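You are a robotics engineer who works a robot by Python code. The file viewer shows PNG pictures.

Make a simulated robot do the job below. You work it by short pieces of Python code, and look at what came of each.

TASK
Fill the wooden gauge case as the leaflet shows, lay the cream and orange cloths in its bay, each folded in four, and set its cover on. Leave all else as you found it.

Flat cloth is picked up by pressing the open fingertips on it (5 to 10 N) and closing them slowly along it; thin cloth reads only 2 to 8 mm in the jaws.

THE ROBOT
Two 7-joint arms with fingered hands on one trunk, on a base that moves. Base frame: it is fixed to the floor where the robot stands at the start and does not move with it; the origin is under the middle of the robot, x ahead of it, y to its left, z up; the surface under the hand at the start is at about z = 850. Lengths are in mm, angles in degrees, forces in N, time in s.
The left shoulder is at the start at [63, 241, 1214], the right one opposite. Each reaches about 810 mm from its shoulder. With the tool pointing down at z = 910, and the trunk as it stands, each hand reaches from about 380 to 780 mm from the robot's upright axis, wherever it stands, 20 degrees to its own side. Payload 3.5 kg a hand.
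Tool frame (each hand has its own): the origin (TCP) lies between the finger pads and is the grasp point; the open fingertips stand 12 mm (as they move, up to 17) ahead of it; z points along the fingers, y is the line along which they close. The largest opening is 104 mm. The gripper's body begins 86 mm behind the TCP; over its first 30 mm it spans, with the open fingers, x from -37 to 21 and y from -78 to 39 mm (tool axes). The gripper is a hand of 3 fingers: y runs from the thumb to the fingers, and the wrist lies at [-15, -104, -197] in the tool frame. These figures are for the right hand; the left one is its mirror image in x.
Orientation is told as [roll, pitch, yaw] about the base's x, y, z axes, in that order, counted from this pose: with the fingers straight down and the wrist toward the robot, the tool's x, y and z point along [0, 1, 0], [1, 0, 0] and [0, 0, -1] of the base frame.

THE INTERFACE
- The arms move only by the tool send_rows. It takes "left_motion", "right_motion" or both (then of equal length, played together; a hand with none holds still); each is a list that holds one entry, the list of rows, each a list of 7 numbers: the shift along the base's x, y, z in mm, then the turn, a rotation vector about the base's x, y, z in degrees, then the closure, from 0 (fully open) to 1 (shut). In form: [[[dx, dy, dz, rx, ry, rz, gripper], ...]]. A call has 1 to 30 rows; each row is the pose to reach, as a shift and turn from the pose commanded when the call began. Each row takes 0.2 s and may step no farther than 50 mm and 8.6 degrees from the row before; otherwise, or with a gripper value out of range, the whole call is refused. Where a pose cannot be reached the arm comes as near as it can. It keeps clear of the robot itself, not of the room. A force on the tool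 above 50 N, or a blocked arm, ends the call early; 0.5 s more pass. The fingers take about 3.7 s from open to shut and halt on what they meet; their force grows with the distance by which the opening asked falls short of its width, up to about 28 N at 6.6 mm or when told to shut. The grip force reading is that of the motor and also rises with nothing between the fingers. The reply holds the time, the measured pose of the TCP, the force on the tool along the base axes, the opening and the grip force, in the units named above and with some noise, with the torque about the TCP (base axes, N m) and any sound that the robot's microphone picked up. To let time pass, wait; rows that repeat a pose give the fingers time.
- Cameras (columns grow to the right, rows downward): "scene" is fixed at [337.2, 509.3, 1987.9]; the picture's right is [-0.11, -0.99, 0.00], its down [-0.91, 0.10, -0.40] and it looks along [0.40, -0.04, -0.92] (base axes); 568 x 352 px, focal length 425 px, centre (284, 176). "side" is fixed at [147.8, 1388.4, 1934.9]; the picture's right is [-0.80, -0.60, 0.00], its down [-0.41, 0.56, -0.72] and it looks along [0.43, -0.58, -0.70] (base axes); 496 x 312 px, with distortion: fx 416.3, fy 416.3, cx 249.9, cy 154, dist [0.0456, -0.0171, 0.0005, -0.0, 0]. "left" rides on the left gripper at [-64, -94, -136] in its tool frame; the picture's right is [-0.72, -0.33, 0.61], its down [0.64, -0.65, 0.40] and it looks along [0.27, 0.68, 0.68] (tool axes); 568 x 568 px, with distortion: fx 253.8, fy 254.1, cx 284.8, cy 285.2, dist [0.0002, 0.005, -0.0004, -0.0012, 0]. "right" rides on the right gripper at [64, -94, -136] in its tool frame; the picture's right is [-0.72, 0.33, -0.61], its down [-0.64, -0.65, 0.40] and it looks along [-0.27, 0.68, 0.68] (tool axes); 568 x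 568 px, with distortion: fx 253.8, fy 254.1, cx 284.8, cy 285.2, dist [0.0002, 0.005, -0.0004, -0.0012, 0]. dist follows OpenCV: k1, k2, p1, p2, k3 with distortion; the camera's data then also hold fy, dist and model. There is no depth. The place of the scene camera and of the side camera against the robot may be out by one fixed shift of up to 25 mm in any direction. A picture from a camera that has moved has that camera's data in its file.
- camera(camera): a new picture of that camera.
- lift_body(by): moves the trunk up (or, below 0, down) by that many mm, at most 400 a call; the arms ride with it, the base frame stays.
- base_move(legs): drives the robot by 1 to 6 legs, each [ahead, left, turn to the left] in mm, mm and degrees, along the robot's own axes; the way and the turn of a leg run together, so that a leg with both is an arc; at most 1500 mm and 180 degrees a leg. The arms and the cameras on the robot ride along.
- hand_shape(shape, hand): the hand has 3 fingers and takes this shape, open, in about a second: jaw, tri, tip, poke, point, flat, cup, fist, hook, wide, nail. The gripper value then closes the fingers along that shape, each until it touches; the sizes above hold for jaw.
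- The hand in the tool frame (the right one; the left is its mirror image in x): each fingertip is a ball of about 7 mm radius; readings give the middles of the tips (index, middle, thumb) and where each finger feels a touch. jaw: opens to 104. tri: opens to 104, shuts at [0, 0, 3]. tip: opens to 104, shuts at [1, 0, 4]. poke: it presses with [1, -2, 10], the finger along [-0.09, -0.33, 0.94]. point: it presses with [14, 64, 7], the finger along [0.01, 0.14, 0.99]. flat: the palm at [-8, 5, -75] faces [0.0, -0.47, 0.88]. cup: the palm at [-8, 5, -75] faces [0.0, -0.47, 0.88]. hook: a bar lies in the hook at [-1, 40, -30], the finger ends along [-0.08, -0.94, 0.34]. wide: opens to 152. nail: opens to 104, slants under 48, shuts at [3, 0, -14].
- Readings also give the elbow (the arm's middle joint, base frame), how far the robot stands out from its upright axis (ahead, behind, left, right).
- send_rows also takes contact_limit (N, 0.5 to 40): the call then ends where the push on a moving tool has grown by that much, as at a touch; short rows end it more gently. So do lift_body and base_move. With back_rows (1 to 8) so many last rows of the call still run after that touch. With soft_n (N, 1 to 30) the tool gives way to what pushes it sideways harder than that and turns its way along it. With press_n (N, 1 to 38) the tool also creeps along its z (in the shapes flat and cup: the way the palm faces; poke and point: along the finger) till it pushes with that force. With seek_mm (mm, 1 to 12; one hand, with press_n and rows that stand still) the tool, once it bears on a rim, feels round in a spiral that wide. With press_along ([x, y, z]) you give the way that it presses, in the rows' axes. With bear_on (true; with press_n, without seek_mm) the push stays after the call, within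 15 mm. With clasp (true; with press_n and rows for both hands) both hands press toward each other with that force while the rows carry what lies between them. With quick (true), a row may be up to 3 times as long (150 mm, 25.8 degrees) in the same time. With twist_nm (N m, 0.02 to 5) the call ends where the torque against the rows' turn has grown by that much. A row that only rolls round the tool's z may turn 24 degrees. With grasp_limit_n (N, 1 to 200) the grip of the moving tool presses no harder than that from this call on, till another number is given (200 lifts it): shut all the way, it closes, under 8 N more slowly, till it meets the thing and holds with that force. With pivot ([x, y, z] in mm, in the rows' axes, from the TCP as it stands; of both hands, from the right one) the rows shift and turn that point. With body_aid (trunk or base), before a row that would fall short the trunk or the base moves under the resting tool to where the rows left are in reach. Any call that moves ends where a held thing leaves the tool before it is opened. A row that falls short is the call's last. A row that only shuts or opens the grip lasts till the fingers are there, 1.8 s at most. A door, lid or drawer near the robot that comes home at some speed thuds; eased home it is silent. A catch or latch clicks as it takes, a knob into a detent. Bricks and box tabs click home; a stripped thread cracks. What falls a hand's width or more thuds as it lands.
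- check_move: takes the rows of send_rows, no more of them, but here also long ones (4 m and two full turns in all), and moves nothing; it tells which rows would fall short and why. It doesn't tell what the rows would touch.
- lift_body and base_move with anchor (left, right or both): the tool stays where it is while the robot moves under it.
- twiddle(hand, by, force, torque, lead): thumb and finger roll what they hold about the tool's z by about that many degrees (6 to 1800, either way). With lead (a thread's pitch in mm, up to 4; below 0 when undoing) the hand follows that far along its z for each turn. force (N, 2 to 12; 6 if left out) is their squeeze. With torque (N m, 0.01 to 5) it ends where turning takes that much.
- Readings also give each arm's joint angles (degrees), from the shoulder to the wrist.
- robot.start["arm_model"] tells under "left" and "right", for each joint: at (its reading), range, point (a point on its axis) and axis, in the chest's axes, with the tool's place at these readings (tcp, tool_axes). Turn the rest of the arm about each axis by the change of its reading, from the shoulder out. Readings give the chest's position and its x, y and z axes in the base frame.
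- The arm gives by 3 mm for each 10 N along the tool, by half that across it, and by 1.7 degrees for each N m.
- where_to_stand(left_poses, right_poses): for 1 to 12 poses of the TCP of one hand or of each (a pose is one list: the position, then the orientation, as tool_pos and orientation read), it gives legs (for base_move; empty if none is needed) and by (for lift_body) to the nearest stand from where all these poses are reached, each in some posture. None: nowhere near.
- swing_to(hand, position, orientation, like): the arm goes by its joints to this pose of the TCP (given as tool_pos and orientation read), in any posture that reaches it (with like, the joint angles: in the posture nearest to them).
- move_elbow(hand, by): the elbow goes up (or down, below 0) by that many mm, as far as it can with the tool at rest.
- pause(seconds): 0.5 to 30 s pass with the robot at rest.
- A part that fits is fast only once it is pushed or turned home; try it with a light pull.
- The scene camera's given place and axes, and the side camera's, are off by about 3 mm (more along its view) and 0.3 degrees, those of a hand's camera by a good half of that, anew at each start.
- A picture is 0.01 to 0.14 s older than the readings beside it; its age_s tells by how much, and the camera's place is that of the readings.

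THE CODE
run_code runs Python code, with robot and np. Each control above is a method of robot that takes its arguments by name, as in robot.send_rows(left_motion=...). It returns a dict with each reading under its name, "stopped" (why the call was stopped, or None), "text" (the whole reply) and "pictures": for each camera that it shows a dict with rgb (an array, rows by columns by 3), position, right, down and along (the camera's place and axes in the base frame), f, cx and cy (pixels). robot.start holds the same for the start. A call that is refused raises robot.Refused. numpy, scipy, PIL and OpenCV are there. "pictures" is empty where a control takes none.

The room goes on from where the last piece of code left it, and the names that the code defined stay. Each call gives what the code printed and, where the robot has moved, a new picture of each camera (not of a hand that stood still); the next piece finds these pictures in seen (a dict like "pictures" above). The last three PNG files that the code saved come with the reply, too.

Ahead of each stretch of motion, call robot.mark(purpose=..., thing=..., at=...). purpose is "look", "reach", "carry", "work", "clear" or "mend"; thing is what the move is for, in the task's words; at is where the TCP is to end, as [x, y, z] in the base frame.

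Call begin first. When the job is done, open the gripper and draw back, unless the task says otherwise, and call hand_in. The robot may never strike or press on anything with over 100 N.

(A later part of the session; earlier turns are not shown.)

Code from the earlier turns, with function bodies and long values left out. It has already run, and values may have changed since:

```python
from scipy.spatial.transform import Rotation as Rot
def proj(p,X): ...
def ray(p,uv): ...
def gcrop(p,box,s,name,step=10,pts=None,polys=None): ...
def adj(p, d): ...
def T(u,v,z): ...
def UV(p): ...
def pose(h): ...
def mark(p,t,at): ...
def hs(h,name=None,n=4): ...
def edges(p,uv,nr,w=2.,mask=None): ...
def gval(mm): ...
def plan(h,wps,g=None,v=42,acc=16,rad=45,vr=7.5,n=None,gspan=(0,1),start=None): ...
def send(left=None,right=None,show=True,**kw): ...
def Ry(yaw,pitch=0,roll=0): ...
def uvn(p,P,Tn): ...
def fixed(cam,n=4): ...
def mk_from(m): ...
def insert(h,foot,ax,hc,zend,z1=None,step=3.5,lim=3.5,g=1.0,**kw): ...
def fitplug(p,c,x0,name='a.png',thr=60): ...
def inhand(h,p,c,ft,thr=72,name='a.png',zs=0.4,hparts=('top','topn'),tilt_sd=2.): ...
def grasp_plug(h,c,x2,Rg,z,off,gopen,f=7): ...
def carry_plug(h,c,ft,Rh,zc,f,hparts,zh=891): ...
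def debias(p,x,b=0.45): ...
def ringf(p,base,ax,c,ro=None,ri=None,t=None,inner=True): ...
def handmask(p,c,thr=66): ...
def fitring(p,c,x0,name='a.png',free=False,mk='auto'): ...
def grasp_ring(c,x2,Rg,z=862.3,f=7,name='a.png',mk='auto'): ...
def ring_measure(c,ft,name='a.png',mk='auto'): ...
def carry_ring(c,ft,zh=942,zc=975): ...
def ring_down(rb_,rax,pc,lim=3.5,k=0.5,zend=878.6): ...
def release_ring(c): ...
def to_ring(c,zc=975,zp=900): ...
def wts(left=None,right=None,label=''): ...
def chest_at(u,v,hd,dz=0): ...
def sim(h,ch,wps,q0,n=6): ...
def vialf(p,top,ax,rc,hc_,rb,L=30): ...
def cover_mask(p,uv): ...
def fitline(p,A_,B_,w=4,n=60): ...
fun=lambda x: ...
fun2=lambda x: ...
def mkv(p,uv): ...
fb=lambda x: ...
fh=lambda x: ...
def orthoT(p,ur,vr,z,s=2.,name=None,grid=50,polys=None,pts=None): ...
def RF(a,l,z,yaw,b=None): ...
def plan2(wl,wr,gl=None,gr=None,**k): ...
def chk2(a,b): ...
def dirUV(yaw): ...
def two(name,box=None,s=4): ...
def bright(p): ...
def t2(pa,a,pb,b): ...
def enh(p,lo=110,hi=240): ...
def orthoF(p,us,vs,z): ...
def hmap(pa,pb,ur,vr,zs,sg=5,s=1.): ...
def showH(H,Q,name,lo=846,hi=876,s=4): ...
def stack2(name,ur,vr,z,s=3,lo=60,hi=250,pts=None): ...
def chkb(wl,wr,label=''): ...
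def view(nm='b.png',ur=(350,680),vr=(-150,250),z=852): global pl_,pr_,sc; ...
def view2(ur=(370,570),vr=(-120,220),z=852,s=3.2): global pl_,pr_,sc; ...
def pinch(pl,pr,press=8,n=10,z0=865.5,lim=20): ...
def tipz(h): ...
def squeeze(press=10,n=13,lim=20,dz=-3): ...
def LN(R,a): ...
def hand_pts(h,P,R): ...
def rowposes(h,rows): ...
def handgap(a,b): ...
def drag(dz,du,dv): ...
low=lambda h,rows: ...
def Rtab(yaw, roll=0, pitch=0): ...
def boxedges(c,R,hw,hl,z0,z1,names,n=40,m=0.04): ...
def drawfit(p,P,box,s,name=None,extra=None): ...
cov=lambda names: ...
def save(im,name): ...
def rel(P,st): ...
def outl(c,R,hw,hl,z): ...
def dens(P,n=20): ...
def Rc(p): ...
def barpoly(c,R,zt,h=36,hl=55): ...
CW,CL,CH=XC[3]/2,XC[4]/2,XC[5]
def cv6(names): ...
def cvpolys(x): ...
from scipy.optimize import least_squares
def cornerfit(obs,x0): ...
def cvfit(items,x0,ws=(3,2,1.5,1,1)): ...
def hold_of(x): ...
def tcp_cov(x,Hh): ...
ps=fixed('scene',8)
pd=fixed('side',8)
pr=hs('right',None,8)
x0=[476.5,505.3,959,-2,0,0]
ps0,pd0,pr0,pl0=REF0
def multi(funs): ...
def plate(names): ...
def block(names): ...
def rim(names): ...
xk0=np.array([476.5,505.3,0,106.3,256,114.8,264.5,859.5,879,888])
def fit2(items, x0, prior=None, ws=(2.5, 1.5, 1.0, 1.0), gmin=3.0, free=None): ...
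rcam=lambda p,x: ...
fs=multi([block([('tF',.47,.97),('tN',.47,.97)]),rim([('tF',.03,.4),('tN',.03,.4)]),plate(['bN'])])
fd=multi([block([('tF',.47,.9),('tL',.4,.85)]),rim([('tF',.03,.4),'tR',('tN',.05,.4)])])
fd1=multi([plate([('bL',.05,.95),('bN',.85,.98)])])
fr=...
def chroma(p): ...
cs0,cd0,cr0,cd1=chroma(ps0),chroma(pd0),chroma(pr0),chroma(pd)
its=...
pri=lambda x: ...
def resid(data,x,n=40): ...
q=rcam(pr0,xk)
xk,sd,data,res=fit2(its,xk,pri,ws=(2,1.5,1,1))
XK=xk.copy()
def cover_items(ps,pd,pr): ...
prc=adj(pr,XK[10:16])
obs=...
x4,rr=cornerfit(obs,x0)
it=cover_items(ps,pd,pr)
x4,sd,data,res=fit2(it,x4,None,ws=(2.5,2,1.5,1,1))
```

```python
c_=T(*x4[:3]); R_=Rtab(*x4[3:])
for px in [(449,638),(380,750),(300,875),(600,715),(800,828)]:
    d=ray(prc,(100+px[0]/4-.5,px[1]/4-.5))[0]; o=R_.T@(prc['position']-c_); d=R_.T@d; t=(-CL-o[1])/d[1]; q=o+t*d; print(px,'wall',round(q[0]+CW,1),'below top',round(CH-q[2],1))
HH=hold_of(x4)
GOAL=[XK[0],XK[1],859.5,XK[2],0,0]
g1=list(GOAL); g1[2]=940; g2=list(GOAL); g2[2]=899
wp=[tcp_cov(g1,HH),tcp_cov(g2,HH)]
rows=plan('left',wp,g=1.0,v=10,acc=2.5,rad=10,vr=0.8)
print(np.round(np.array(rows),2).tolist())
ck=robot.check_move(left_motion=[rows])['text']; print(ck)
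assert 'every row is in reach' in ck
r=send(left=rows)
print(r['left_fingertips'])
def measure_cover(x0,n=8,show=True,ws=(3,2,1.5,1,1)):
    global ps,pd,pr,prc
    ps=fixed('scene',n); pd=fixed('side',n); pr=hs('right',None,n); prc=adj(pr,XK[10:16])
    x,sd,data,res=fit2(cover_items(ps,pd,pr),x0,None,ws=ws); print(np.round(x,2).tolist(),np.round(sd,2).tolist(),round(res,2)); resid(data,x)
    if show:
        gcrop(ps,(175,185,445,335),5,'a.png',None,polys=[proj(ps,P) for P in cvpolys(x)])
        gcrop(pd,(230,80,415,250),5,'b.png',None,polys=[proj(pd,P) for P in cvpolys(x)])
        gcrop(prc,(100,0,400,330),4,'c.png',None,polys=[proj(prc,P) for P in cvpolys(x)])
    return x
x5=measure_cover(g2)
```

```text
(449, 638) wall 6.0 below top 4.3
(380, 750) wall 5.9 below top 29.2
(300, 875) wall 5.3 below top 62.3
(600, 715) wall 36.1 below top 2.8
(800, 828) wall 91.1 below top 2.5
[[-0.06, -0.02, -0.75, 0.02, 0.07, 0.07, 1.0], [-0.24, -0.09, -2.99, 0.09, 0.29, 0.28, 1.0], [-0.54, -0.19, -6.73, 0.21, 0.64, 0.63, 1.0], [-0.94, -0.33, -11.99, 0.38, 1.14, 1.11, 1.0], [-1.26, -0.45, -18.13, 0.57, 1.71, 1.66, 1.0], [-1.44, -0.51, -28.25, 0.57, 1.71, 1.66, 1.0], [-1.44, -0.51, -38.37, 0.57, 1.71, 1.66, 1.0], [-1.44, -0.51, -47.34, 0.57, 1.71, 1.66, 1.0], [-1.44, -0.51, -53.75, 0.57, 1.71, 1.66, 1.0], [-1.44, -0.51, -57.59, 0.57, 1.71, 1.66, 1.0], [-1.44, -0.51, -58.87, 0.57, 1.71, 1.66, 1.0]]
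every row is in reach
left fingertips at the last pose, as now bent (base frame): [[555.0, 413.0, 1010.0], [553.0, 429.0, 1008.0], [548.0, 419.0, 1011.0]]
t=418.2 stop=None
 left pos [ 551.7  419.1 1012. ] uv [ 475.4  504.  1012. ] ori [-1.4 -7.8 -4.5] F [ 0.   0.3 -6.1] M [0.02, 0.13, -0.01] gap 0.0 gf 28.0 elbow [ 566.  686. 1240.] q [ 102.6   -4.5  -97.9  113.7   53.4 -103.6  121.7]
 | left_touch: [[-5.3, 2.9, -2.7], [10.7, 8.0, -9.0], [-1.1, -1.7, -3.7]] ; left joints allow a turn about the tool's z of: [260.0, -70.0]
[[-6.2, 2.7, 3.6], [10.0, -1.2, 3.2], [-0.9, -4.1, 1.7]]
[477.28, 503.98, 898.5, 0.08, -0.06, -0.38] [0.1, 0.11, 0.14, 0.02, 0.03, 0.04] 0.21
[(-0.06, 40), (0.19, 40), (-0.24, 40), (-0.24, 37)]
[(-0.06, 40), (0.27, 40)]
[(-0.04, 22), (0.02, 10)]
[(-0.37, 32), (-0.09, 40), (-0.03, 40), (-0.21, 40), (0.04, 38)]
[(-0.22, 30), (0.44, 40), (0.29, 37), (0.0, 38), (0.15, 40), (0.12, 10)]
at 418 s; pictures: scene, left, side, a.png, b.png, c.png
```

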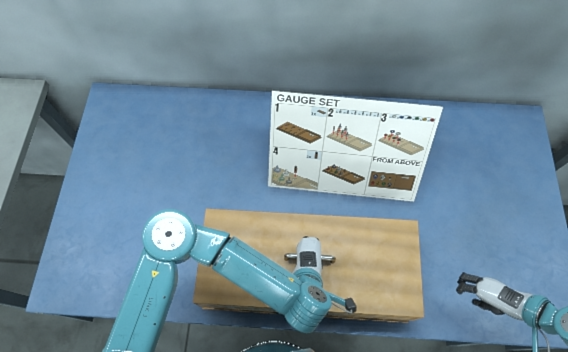

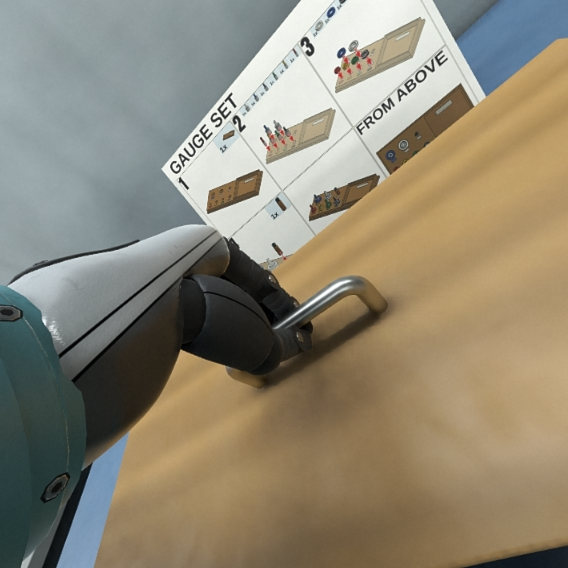

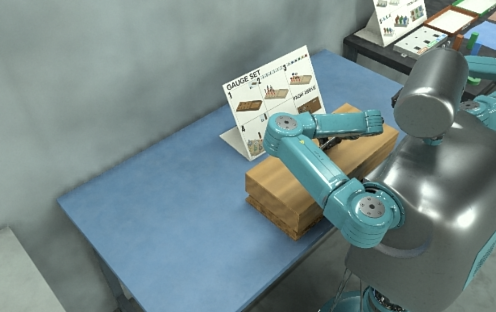

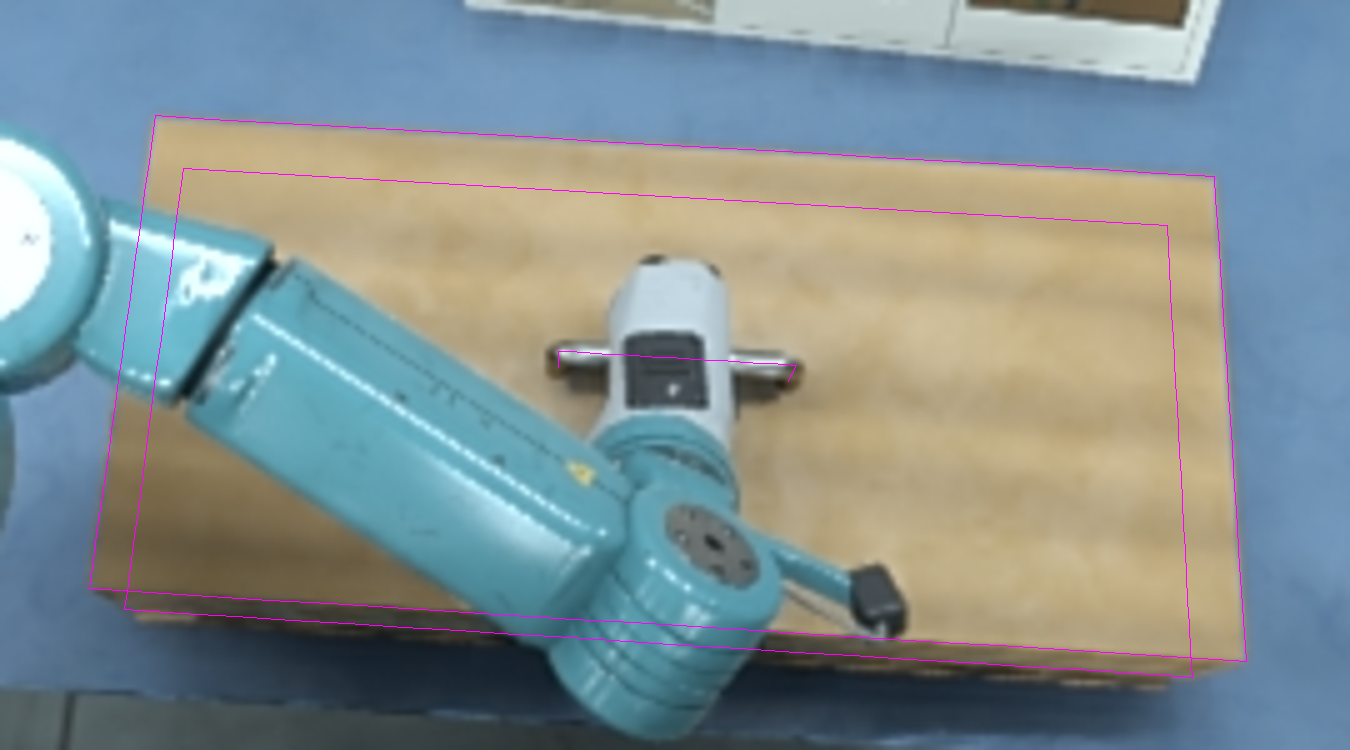

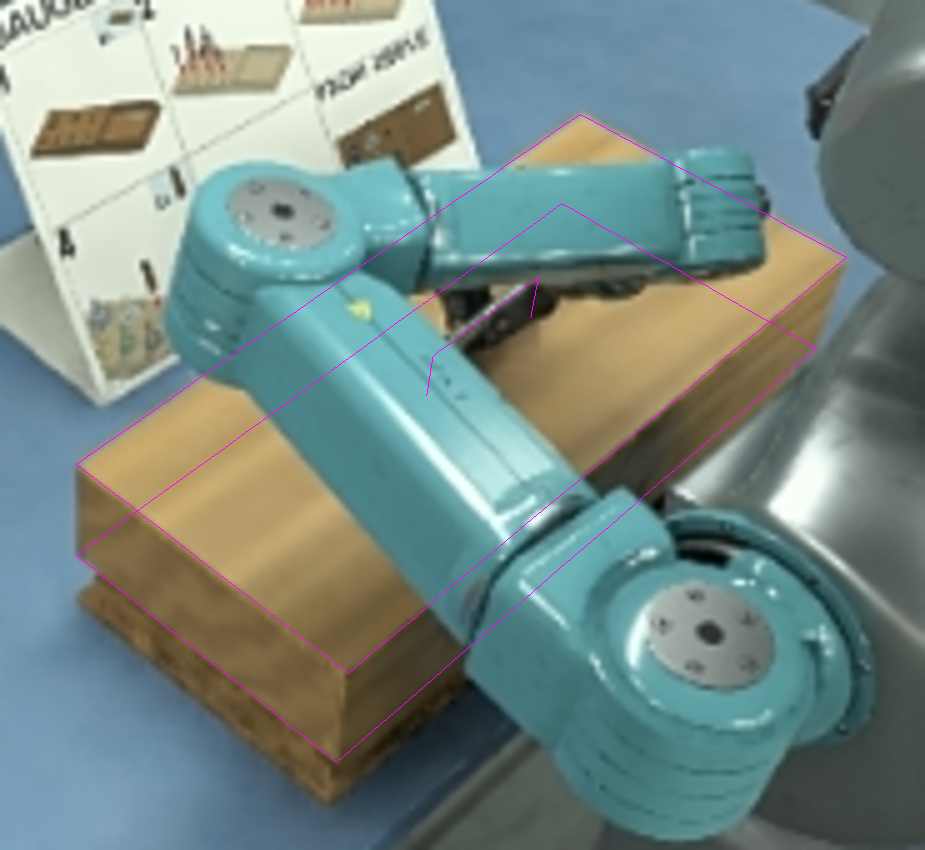

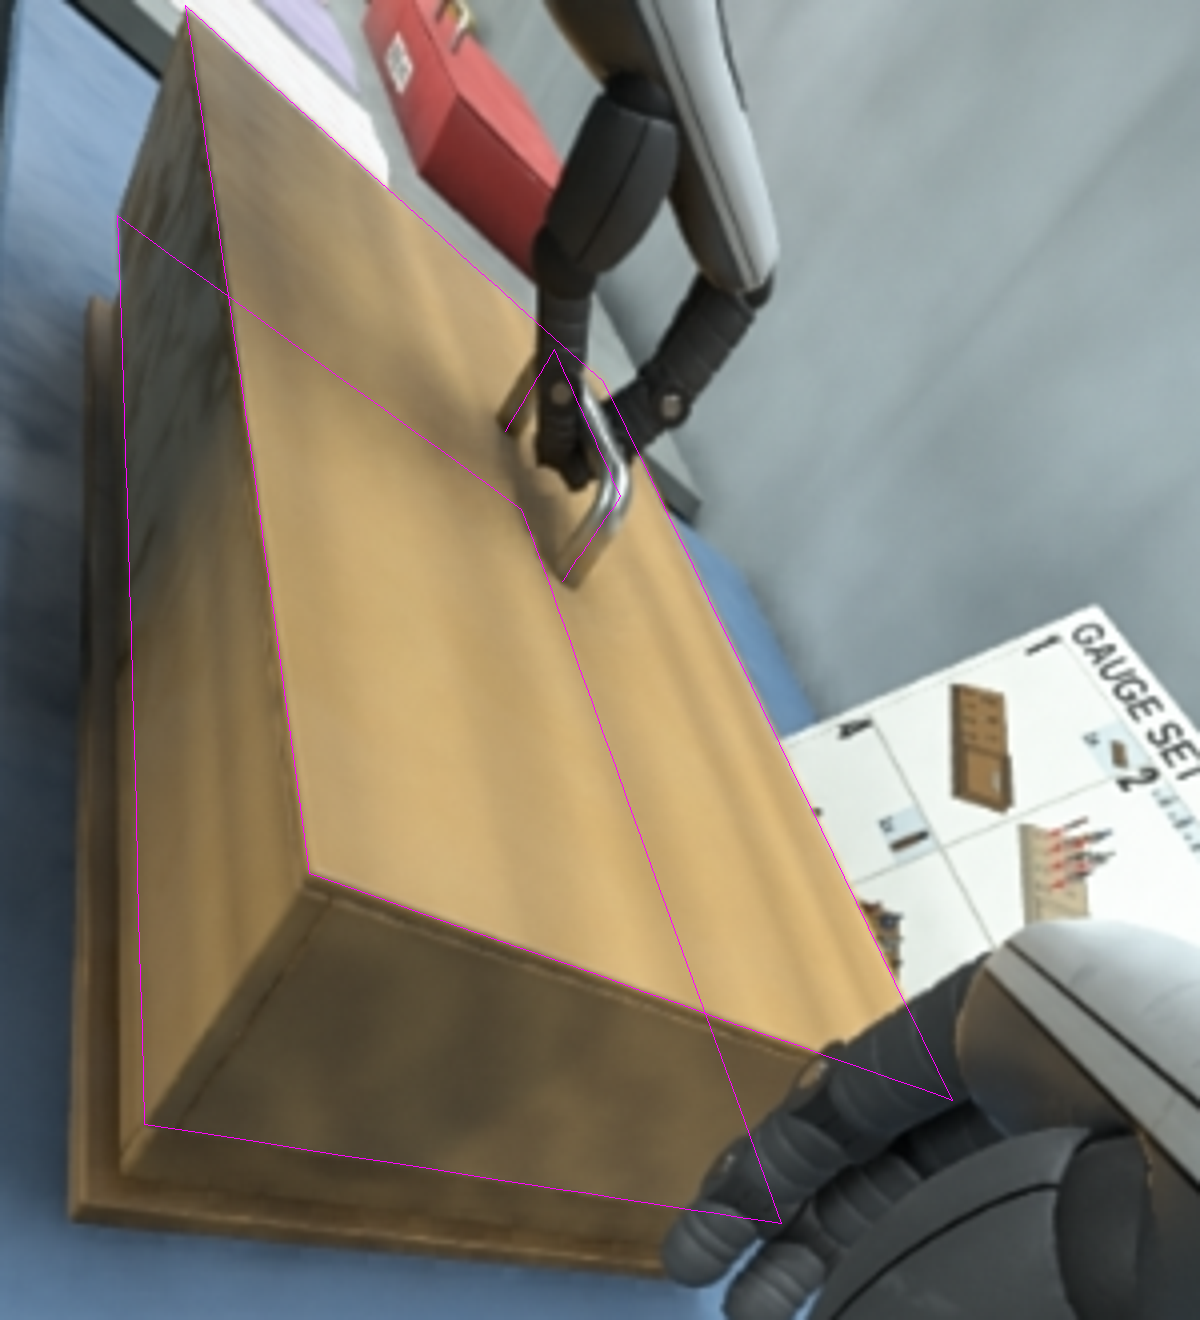

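```python
HH=hold_of(x5)
P_,R_=pose('left')
rows=[]
for k,z in enumerate([897.5,895.5,893,890,887,884,881,878,875,871.5,868,865,862.5,860.5,859,857.5,856]):
    f_=min(1,(k+1)/3); x=np.array(x5)*(1-f_)+np.array(GOAL)*f_; x[2]=z
    P,R=tcp_cov(x,HH); rows.append([float(v) for v in np.r_[P-P_,np.degrees(Rot.from_matrix(R@R_.T).as_rotvec()),1.0]])
print(np.round(rows[2],2),np.round(rows[-1],2))
r=send(left=rows,contact_limit=4)
print(r['text'])
dz=pose('left')[0][2]-P_[2]; print(dz)
g=list(GOAL); g[2]=max(859.5,x5[2]+dz)
x6=measure_cover(g)
```

```text
[ 0.   0.2 -5.5  0.1  0.4 -0.2  1. ] [  0.    0.2 -42.5   0.1   0.4  -0.2   1. ]
t=422.0 stop=stopped in row 16 (left hand): the force on the tool changed by as much as was asked; the commanded pose now lies on the row's line, as far along as the tool got
 left pos [552.3 419.9 974.6] uv [475.9 504.9 974.6] ori [-0.9 -7.3 -4.6] F [ 0.4  0.3 -4.5] M [0.01, 0.15, -0.03] gap 0.0 gf 28.6 elbow [ 565.  690. 1173.] q [  89.3   -3.6  -96.1  112.2   41.3 -108.8  115.5]
 | left_touch: [[-6.9, 7.3, -10.6], [10.4, 8.2, -8.6], [-1.8, -1.9, -3.8]] ; left joints allow a turn about the tool's z of: [90.0, -60.0] ; stopped in row 16 (left hand): the force on the tool changed by as much as was asked; the commanded pose now lies on the row's line, as far along as the tool got
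clock: 422.0
left_tool_pos: [552.3, 419.9, 974.6]
left_orientation: [-0.9, -7.3, -4.6]
left_ft_force: [0.4, 0.3, -4.5]
left_moment: [0.01, 0.15, -0.03]
left_finger_gap: 0.0
left_grasp_force: 28.6
left_shape: jaw
left_fingertips: [[-6.2, 2.7, 3.6], [10.0, -1.2, 3.2], [-1.5, -4.2, 1.2]]
left_touch: [[-6.9, 7.3, -10.6], [10.4, 8.2, -8.6], [-1.8, -1.9, -3.8]]
left_joint angles: [89.3, -3.6, -96.1, 112.2, 41.3, -108.8, 115.5]
left_elbow: [565.0, 690.0, 1173.0]
right_tool_pos: [431.4, 67.5, 999.1]
right_orientation: [0.0, -12.0, 42.5]
right_ft_force: [0.2, 0.8, 0.0]
right_moment: [-0.11, 0.04, -0.07]
right_finger_gap: 25.5
right_grasp_force: 0.1
right_shape: jaw
right_fingertips: [[5.7, 20.3, 4.6], [-10.7, 20.4, 3.9], [-0.7, -20.6, 3.1]]
right_joint angles: [74.0, 111.5, -83.8, 110.4, 143.2, -51.3, -78.4]
right_elbow: [79.0, 37.0, 1250.0]
left joints allow a turn about the tool's z of: [90.0, -60.0]
trunk travel left (down, up): [-311.0, 443.0]
robot x, y, heading: [181.9, 558.4, -9.6]
stands out: [430.0, 240.0, 300.0, 630.0]
chest position: [221.7, 551.6, 1217.2]
chest axes: [[0.9794, -0.1631, -0.1187], [0.1642, 0.9864, 0.0], [0.1171, -0.0195, 0.9929]]
stopped in row 16 (left hand): the force on the tool changed by as much as was asked; the commanded pose now lies on the row's line, as far along as the tool got
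-37.39999999999998
[477.01, 505.15, 861.23, 0.22, 0.05, -0.13] [0.11, 0.11, 0.16, 0.02, 0.04, 0.04] 0.19
[(-0.12, 40), (0.27, 40), (-0.23, 40), (-0.2, 40)]
[(-0.07, 40), (0.26, 40)]
[(-0.05, 10), (None, 0)]
[(-0.29, 35), (-0.06, 40), (-0.11, 40), (-0.2, 34), (None, 0)]
[(-0.09, 26), (0.14, 8), (0.19, 38), (0.16, 40), (0.21, 40), (0.13, 10)]
at 422 s; pictures: scene, left, side, a.png, b.png, c.png
```

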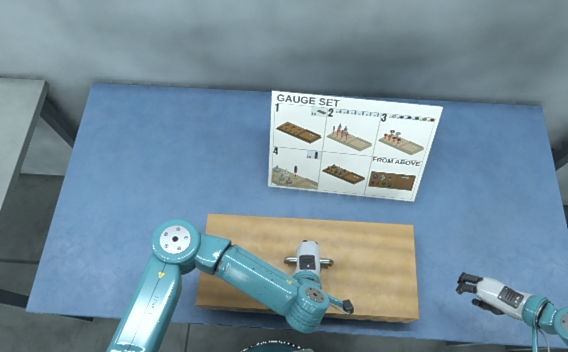

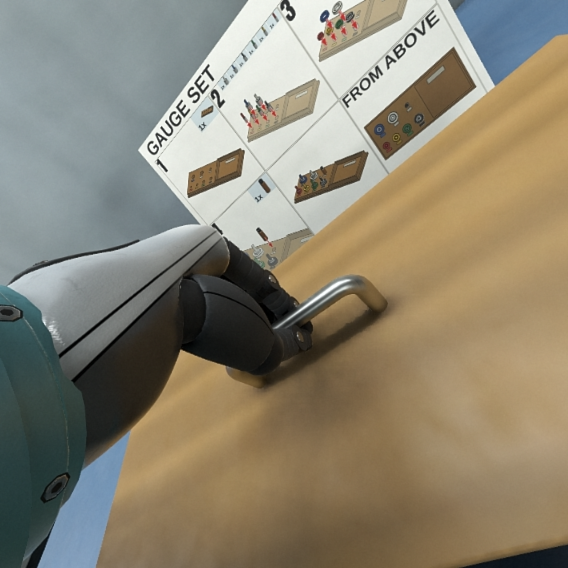

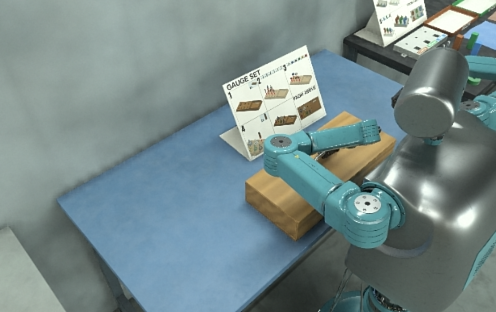

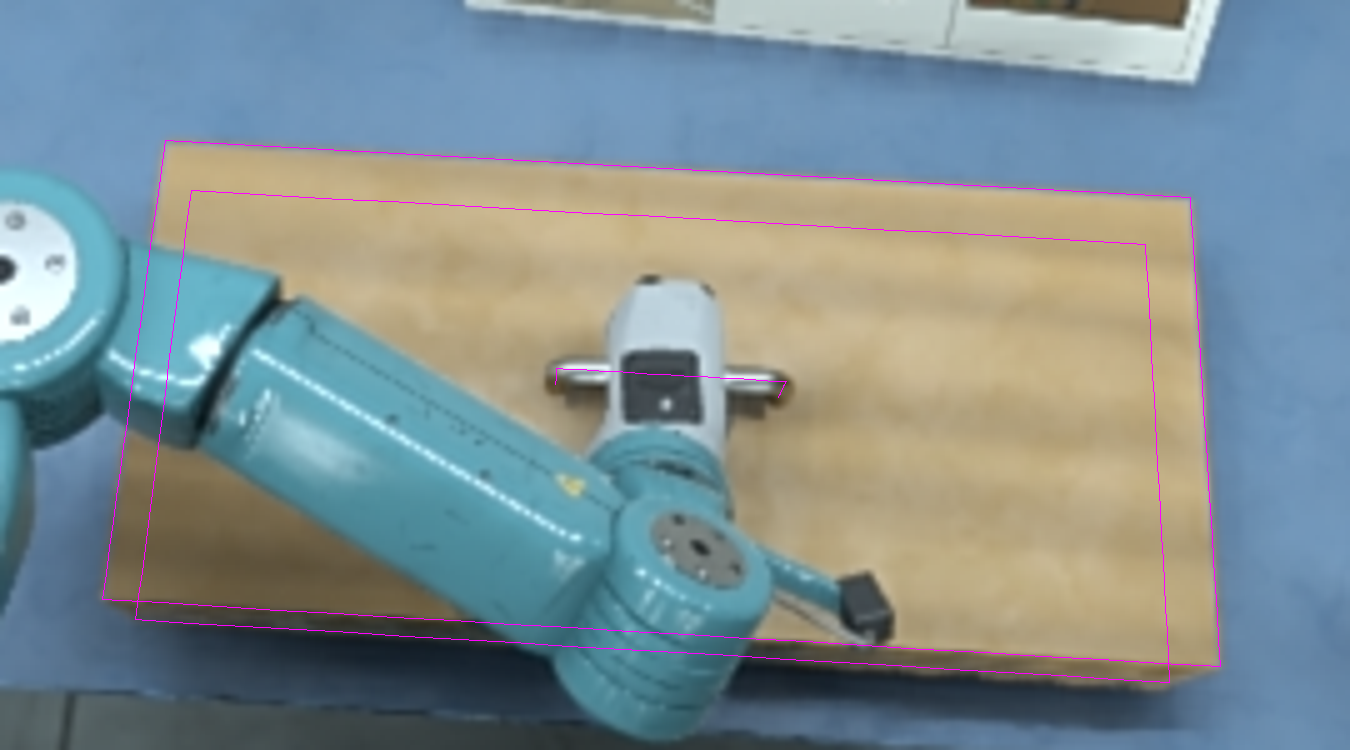

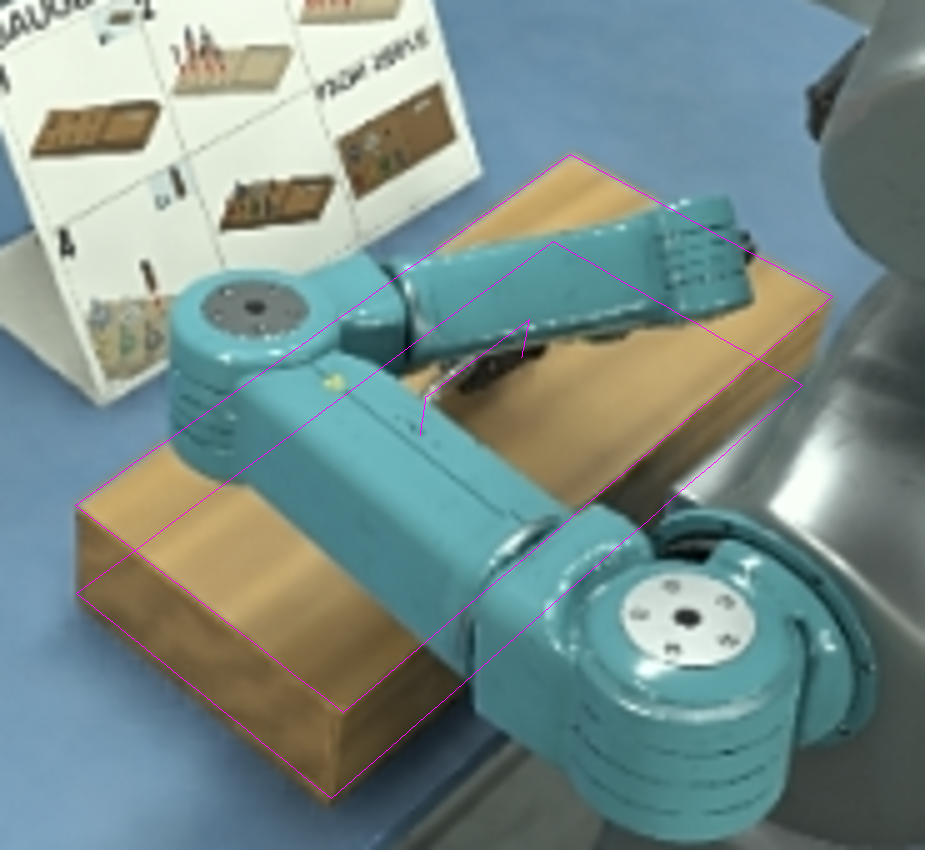

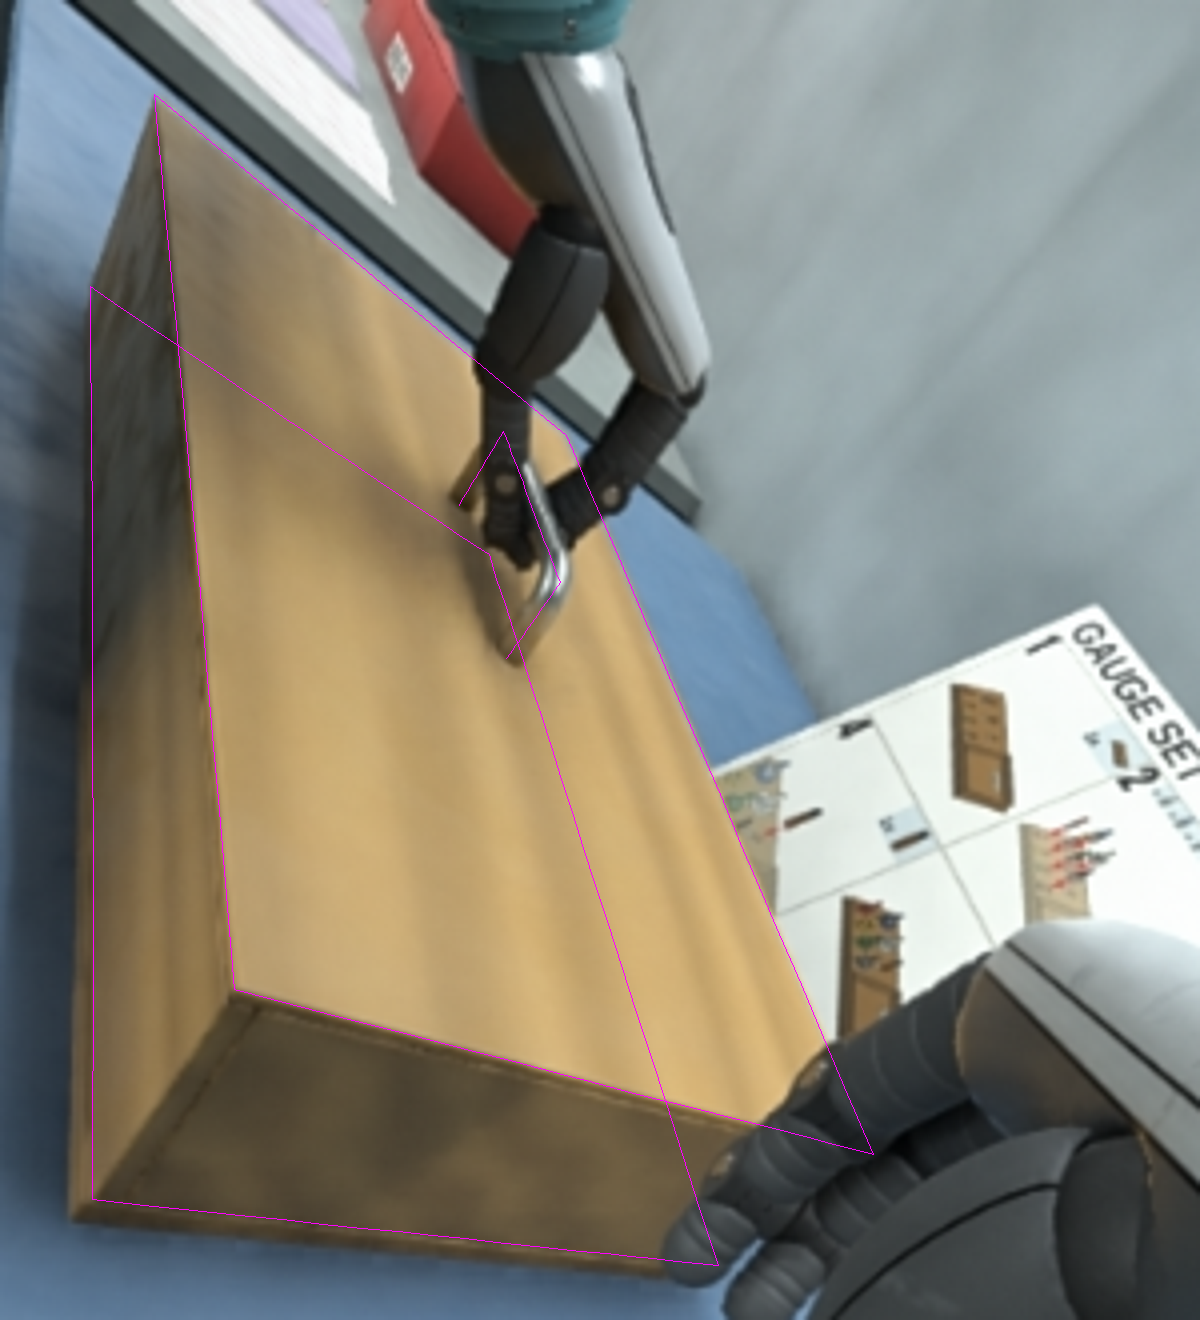

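```python
r=send(left=[[0,0,-1.2,0,0,0,1.0],[0,0,-2.4,0,0,0,1.0],[0,0,-3.3,0,0,0,1.0]],contact_limit=10)
print(r['left_fingertips'])
x7=measure_cover(x6,show=False,ws=(2,1.5,1,1))
```

```text
t=423.0 stop=None
 left pos [551.9 418.8 973.4] uv [475.6 503.7 973.4] ori [-1.  -7.4 -4.6] F [ 0.  -0.5  0.9] M [0.05, 0.17, 0.04] gap 0.0 gf 27.8 elbow [ 565.  689. 1172.] q [  89.1   -3.8  -96.3  112.    41.  -108.7  115.6]
 | left_touch: [[-7.1, 6.9, -11.9], [11.1, 8.2, -9.2], -] ; left joints allow a turn about the tool's z of: [90.0, -60.0]
[[-6.2, 2.7, 3.6], [10.0, -1.2, 3.2], [0.2, -2.9, 1.9]]
[476.48, 504.03, 861.39, 0.13, 0.1, -0.1] [0.12, 0.1, 0.18, 0.02, 0.04, 0.04] 0.19
[(-0.07, 40), (0.24, 40), (-0.22, 40), (-0.14, 40)]
[(-0.01, 40), (0.26, 40)]
[(0.42, 10), (None, 0)]
[(-0.27, 33), (0.01, 40), (0.03, 40), (-0.26, 34), (-0.64, 1)]
[(-0.19, 27), (0.65, 15), (0.15, 39), (0.05, 40), (0.02, 40), (0.11, 10)]
at 423 s; pictures: scene, side
```

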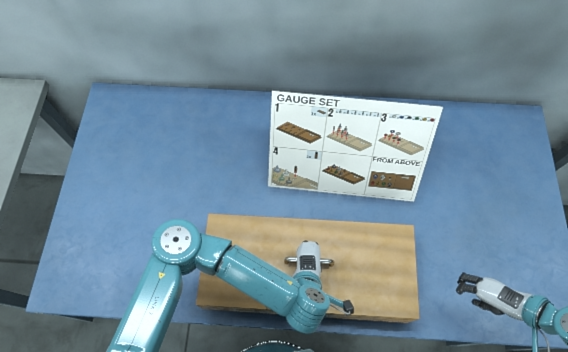

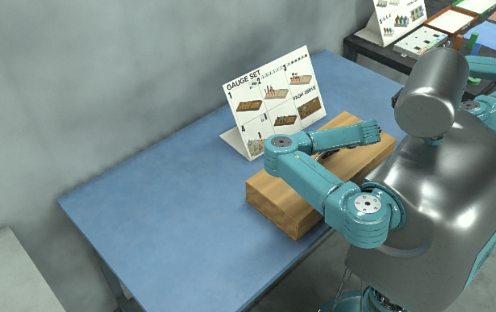

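```python
PE=T(400,900,1090)
mark('clear','the cover',PE)
r=send(left=[[0,0,0,0,0,0,gval(42)]])
print(r['left_fingertips'],r.get('left_touch'))
assert r['left_finger_gap']>34
P_,R_=pose('left')
wl=[(P_+np.array([0,0,85.]),R_),(T(500,700,1085),Ry(-5,-10)),(T(500,900,1085),Ry(-10,-10))]
wr=[(T(380,70,1020),Ry(45,-12))]
a,b=plan2(wl,wr,gl=0.0,gr=0.0,rad=45,acc=12)
for i in range(3): a[i][6]=gval(42)
print(len(a),[np.round(UV(P_+np.array(x[:3]))).tolist() for x in a])
ck=robot.check_move(left_motion=[a],right_motion=[b])['text']; print(ck)
assert 'every row is in reach' in ck
r=send(left=a,right=b)
print(r['text'])
```

```text
t=425.4 stop=None
 left pos [551.9 418.9 973.6] uv [475.6 503.8 973.6] ori [-0.9 -7.4 -4.6] F [0.3 0.2 1.3] M [0.04, 0.14, -0.01] gap 41.8 gf 0.0 elbow [ 565.  689. 1172.] q [  89.1   -3.8  -96.2  112.    41.  -108.8  115.5]
 | left_mean force: [0.18, 0.09, 0.0] ; right_mean force: [0.07, 0.91, -0.16] ; left joints allow a turn about the tool's z of: [90.0, -60.0]
[[-5.7, 28.3, 4.4], [10.4, 28.0, 3.7], [0.1, -30.4, 3.9]] None
15 [[476.0, 504.0, 979.0], [476.0, 504.0, 997.0], [476.0, 504.0, 1025.0], [478.0, 525.0, 1057.0], [483.0, 564.0, 1067.0], [488.0, 605.0, 1072.0], [493.0, 645.0, 1078.0], [498.0, 686.0, 1082.0], [500.0, 727.0, 1085.0], [500.0, 768.0, 1085.0], [500.0, 809.0, 1085.0], [500.0, 848.0, 1085.0], [500.0, 877.0, 1085.0], [500.0, 894.0, 1085.0], [500.0, 900.0, 1085.0]]
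left hand would fall short: row 9, 10, 11, 12, 13, 14, 15 (row 9: joint 4 at its end (1 is at the shoulder); short by 11.0 mm and 0.0 degrees; another posture of the arm reaches the last pose; with body_aid the robot looks for a place from which the rows are in reach)
left fingertips at the last pose, as now bent (base frame): [[666.0, 791.0, 1084.0], [671.0, 807.0, 1083.0], [614.0, 816.0, 1075.0]]
right fingertips at the last pose, as now bent (base frame): [[399.0, 23.0, 1020.0], [409.0, 10.0, 1020.0], [370.0, -5.0, 1013.0]]
Traceback (most recent call last):
  File "code196", line 14, in <module>
    assert 'every row is in reach' in ck
           ^^^^^^^^^^^^^^^^^^^^^^^^^^^^^
AssertionError
at 425 s; pictures: scene, left, side
```

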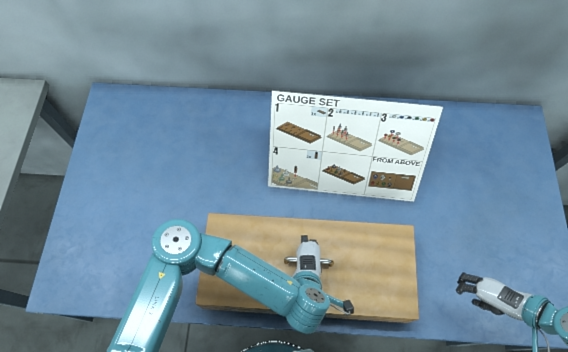

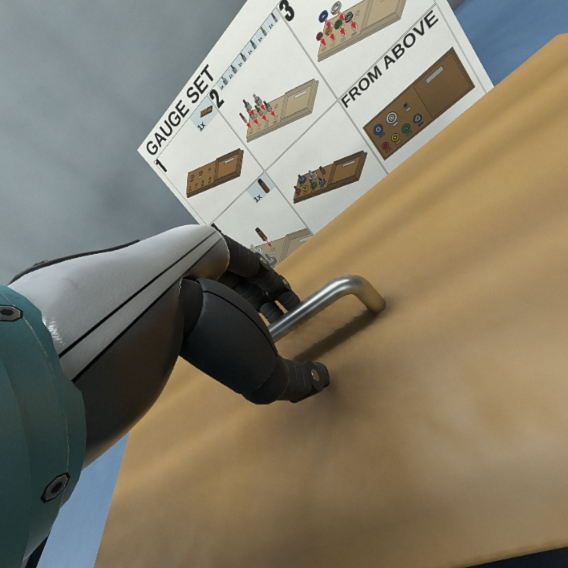

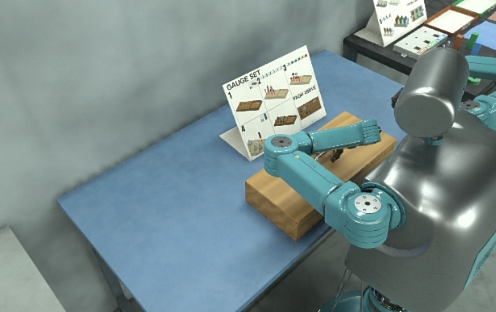

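```python
P_,R_=pose('left')
PE=T(550,930,1085)
mark('clear','the cover',PE)
wl=[(P_+np.array([0,0,85.]),R_),(T(545,700,1085),Ry(-5,-8)),(PE,Ry(-10,-8))]
wr=[(T(380,70,1020),Ry(45,-12))]
a,b=plan2(wl,wr,gl=0.0,gr=0.0,rad=45,acc=12)
for i in range(3): a[i][6]=gval(42)
print(len(a),[np.round(UV(P_+np.array(x[:3]))).tolist() for x in a])
ck=robot.check_move(left_motion=[a],right_motion=[b])['text']; print(ck)
assert 'every row is in reach' in ck
r=send(left=a,right=b)
print(r['text'])
```

```text
16 [[476.0, 504.0, 979.0], [476.0, 504.0, 997.0], [476.0, 504.0, 1025.0], [483.0, 523.0, 1057.0], [496.0, 561.0, 1066.0], [509.0, 599.0, 1071.0], [523.0, 638.0, 1077.0], [536.0, 676.0, 1082.0], [544.0, 716.0, 1084.0], [546.0, 757.0, 1085.0], [547.0, 798.0, 1085.0], [548.0, 839.0, 1085.0], [549.0, 878.0, 1085.0], [550.0, 907.0, 1085.0], [550.0, 924.0, 1085.0], [550.0, 930.0, 1085.0]]
every row is in reach
left fingertips at the last pose, as now bent (base frame): [[720.0, 813.0, 1083.0], [725.0, 829.0, 1082.0], [668.0, 837.0, 1076.0]]
right fingertips at the last pose, as now bent (base frame): [[399.0, 23.0, 1020.0], [409.0, 10.0, 1020.0], [370.0, -5.0, 1013.0]]
t=429.1 stop=None
 left pos [ 694.9  827.3 1082.8] uv [ 549.6  930.2 1082.8] ori [ -0.3  -8.  -19.3] F [-0.1  0.2  1. ] M [0.05, 0.07, 0.01] gap 96.6 gf 0.1 elbow [ 373. 1074. 1223.] q [107.1  86.9 -90.3 125.7  72.6 -58.8  34.7]
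 right pos [ 386.3    6.3 1020.1] uv [ 380.    69.6 1020.1] ori [  0.  -11.8  35.8] F [ 0.3  1.2 -0.4] M [-0.15, 0.03, -0.09] gap 95.9 gf 0.0 elbow [  48.   54. 1259.] q [ 76.1 118.2 -84.6 102.4 147.3 -59.  -82.4]
 | left joints allow a turn about the tool's z of: [200.0, -150.0] ; right joints allow a turn about the tool's z of: [80.0, -100.0]
clock: 429.1
left_tool_pos: [694.9, 827.3, 1082.8]
left_orientation: [-0.3, -8.0, -19.3]
left_ft_force: [-0.1, 0.2, 1.0]
left_moment: [0.05, 0.07, 0.01]
left_finger_gap: 96.6
left_grasp_force: 0.1
left_shape: jaw
left_fingertips: [[-5.6, 57.1, 2.7], [11.7, 59.1, 3.3], [-0.3, -61.2, 0.7]]
left_joint angles: [107.1, 86.9, -90.3, 125.7, 72.6, -58.8, 34.7]
left_elbow: [373.0, 1074.0, 1223.0]
right_tool_pos: [386.3, 6.3, 1020.1]
right_orientation: [0.0, -11.8, 35.8]
right_ft_force: [0.3, 1.2, -0.4]
right_moment: [-0.15, 0.03, -0.09]
right_finger_gap: 95.9
right_grasp_force: 0.0
right_shape: jaw
right_fingertips: [[5.9, 57.7, 3.8], [-11.0, 58.4, 3.9], [0.0, -60.5, 1.5]]
right_joint angles: [76.1, 118.2, -84.6, 102.4, 147.3, -59.0, -82.4]
right_elbow: [48.0, 54.0, 1259.0]
left joints allow a turn about the tool's z of: [200.0, -150.0]
right joints allow a turn about the tool's z of: [80.0, -100.0]
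trunk travel left (down, up): [-311.0, 443.0]
robot x, y, heading: [181.9, 558.4, -9.6]
stands out: [540.0, 240.0, 600.0, 680.0]
chest position: [221.4, 551.7, 1217.5]
chest axes: [[0.9795, -0.1631, -0.1183], [0.1642, 0.9864, 0.0], [0.1167, -0.0195, 0.993]]
at 429 s; pictures: scene, right, left, side
```

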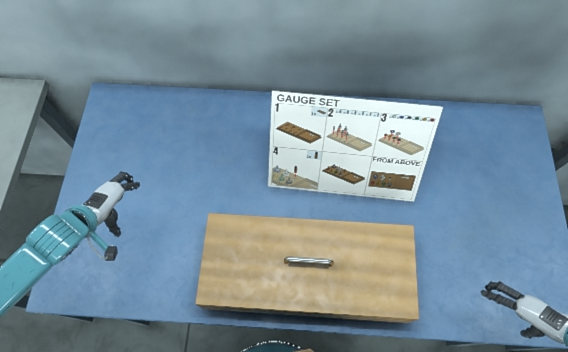

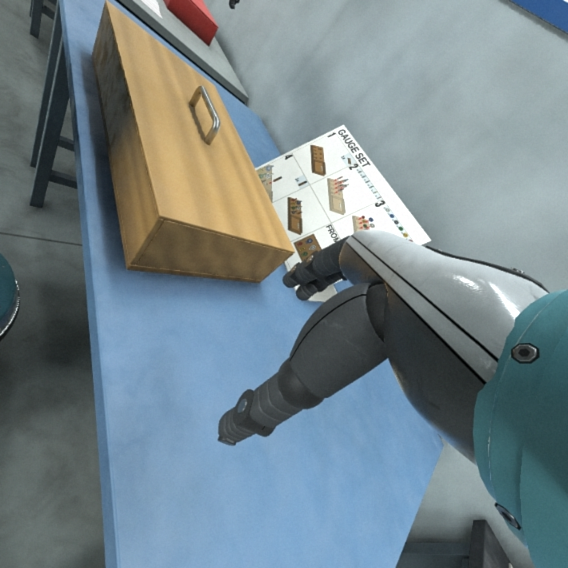

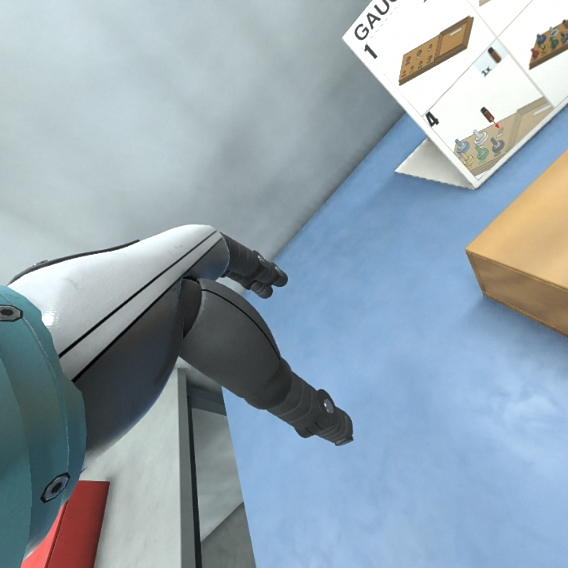

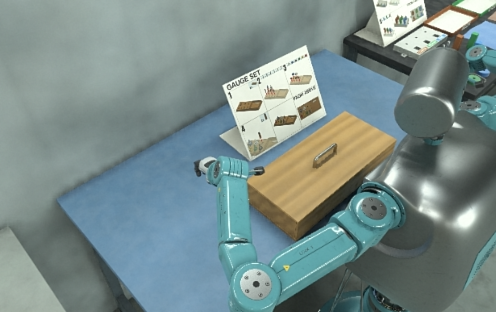

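```python
ps=fixed('scene',12); pd=fixed('side',12); pr=hs('right',None,12); pl=hs('left',None,12)
it=[(chroma(ps),None,cv6(['tF','tR','tL'])),(ps,None,cv6(['tN'])),(chroma(pd),None,cv6([('tF',.03,.85),('tR',.2,.97)])),(pd,None,cv6([('tL',.05,.8),('tN',.1,.97)])),
    (pr,None,cv6([('tF',.03,.5),'tR','tN'])),(pl,None,cv6([('tF',.65,.97),('tL',.5,.97),'vFL']))]
x8,sd,data,res=fit2(it,x7,None,ws=(2.5,1.5,1,1)); print(np.round(x8,2).tolist(),res); resid(data,x8)
gcrop(enh(pr,0,170) if False else pr,(110,200,300,300),7,'a.png',None)
gcrop(pl,(450,230,568,350),9,'b.png',None)
gcrop(ps,(40,70,470,335),3,'c.png',None)
```

```text
[476.6, 505.07, 861.56, -0.32, -0.08, -0.2] 0.1321289660859123
[(-0.09, 40), (0.33, 40), (-0.06, 40)]
[(0.0, 40)]
[(-0.11, 39), (0.11, 40)]
[(-0.02, 40), (-0.06, 40)]
[(-0.23, 38), (-0.02, 40), (-0.11, 40)]
[(0.27, 26), (-0.05, 28), (-0.22, 10)]
at 434 s; pictures: a.png, b.png, c.png
```

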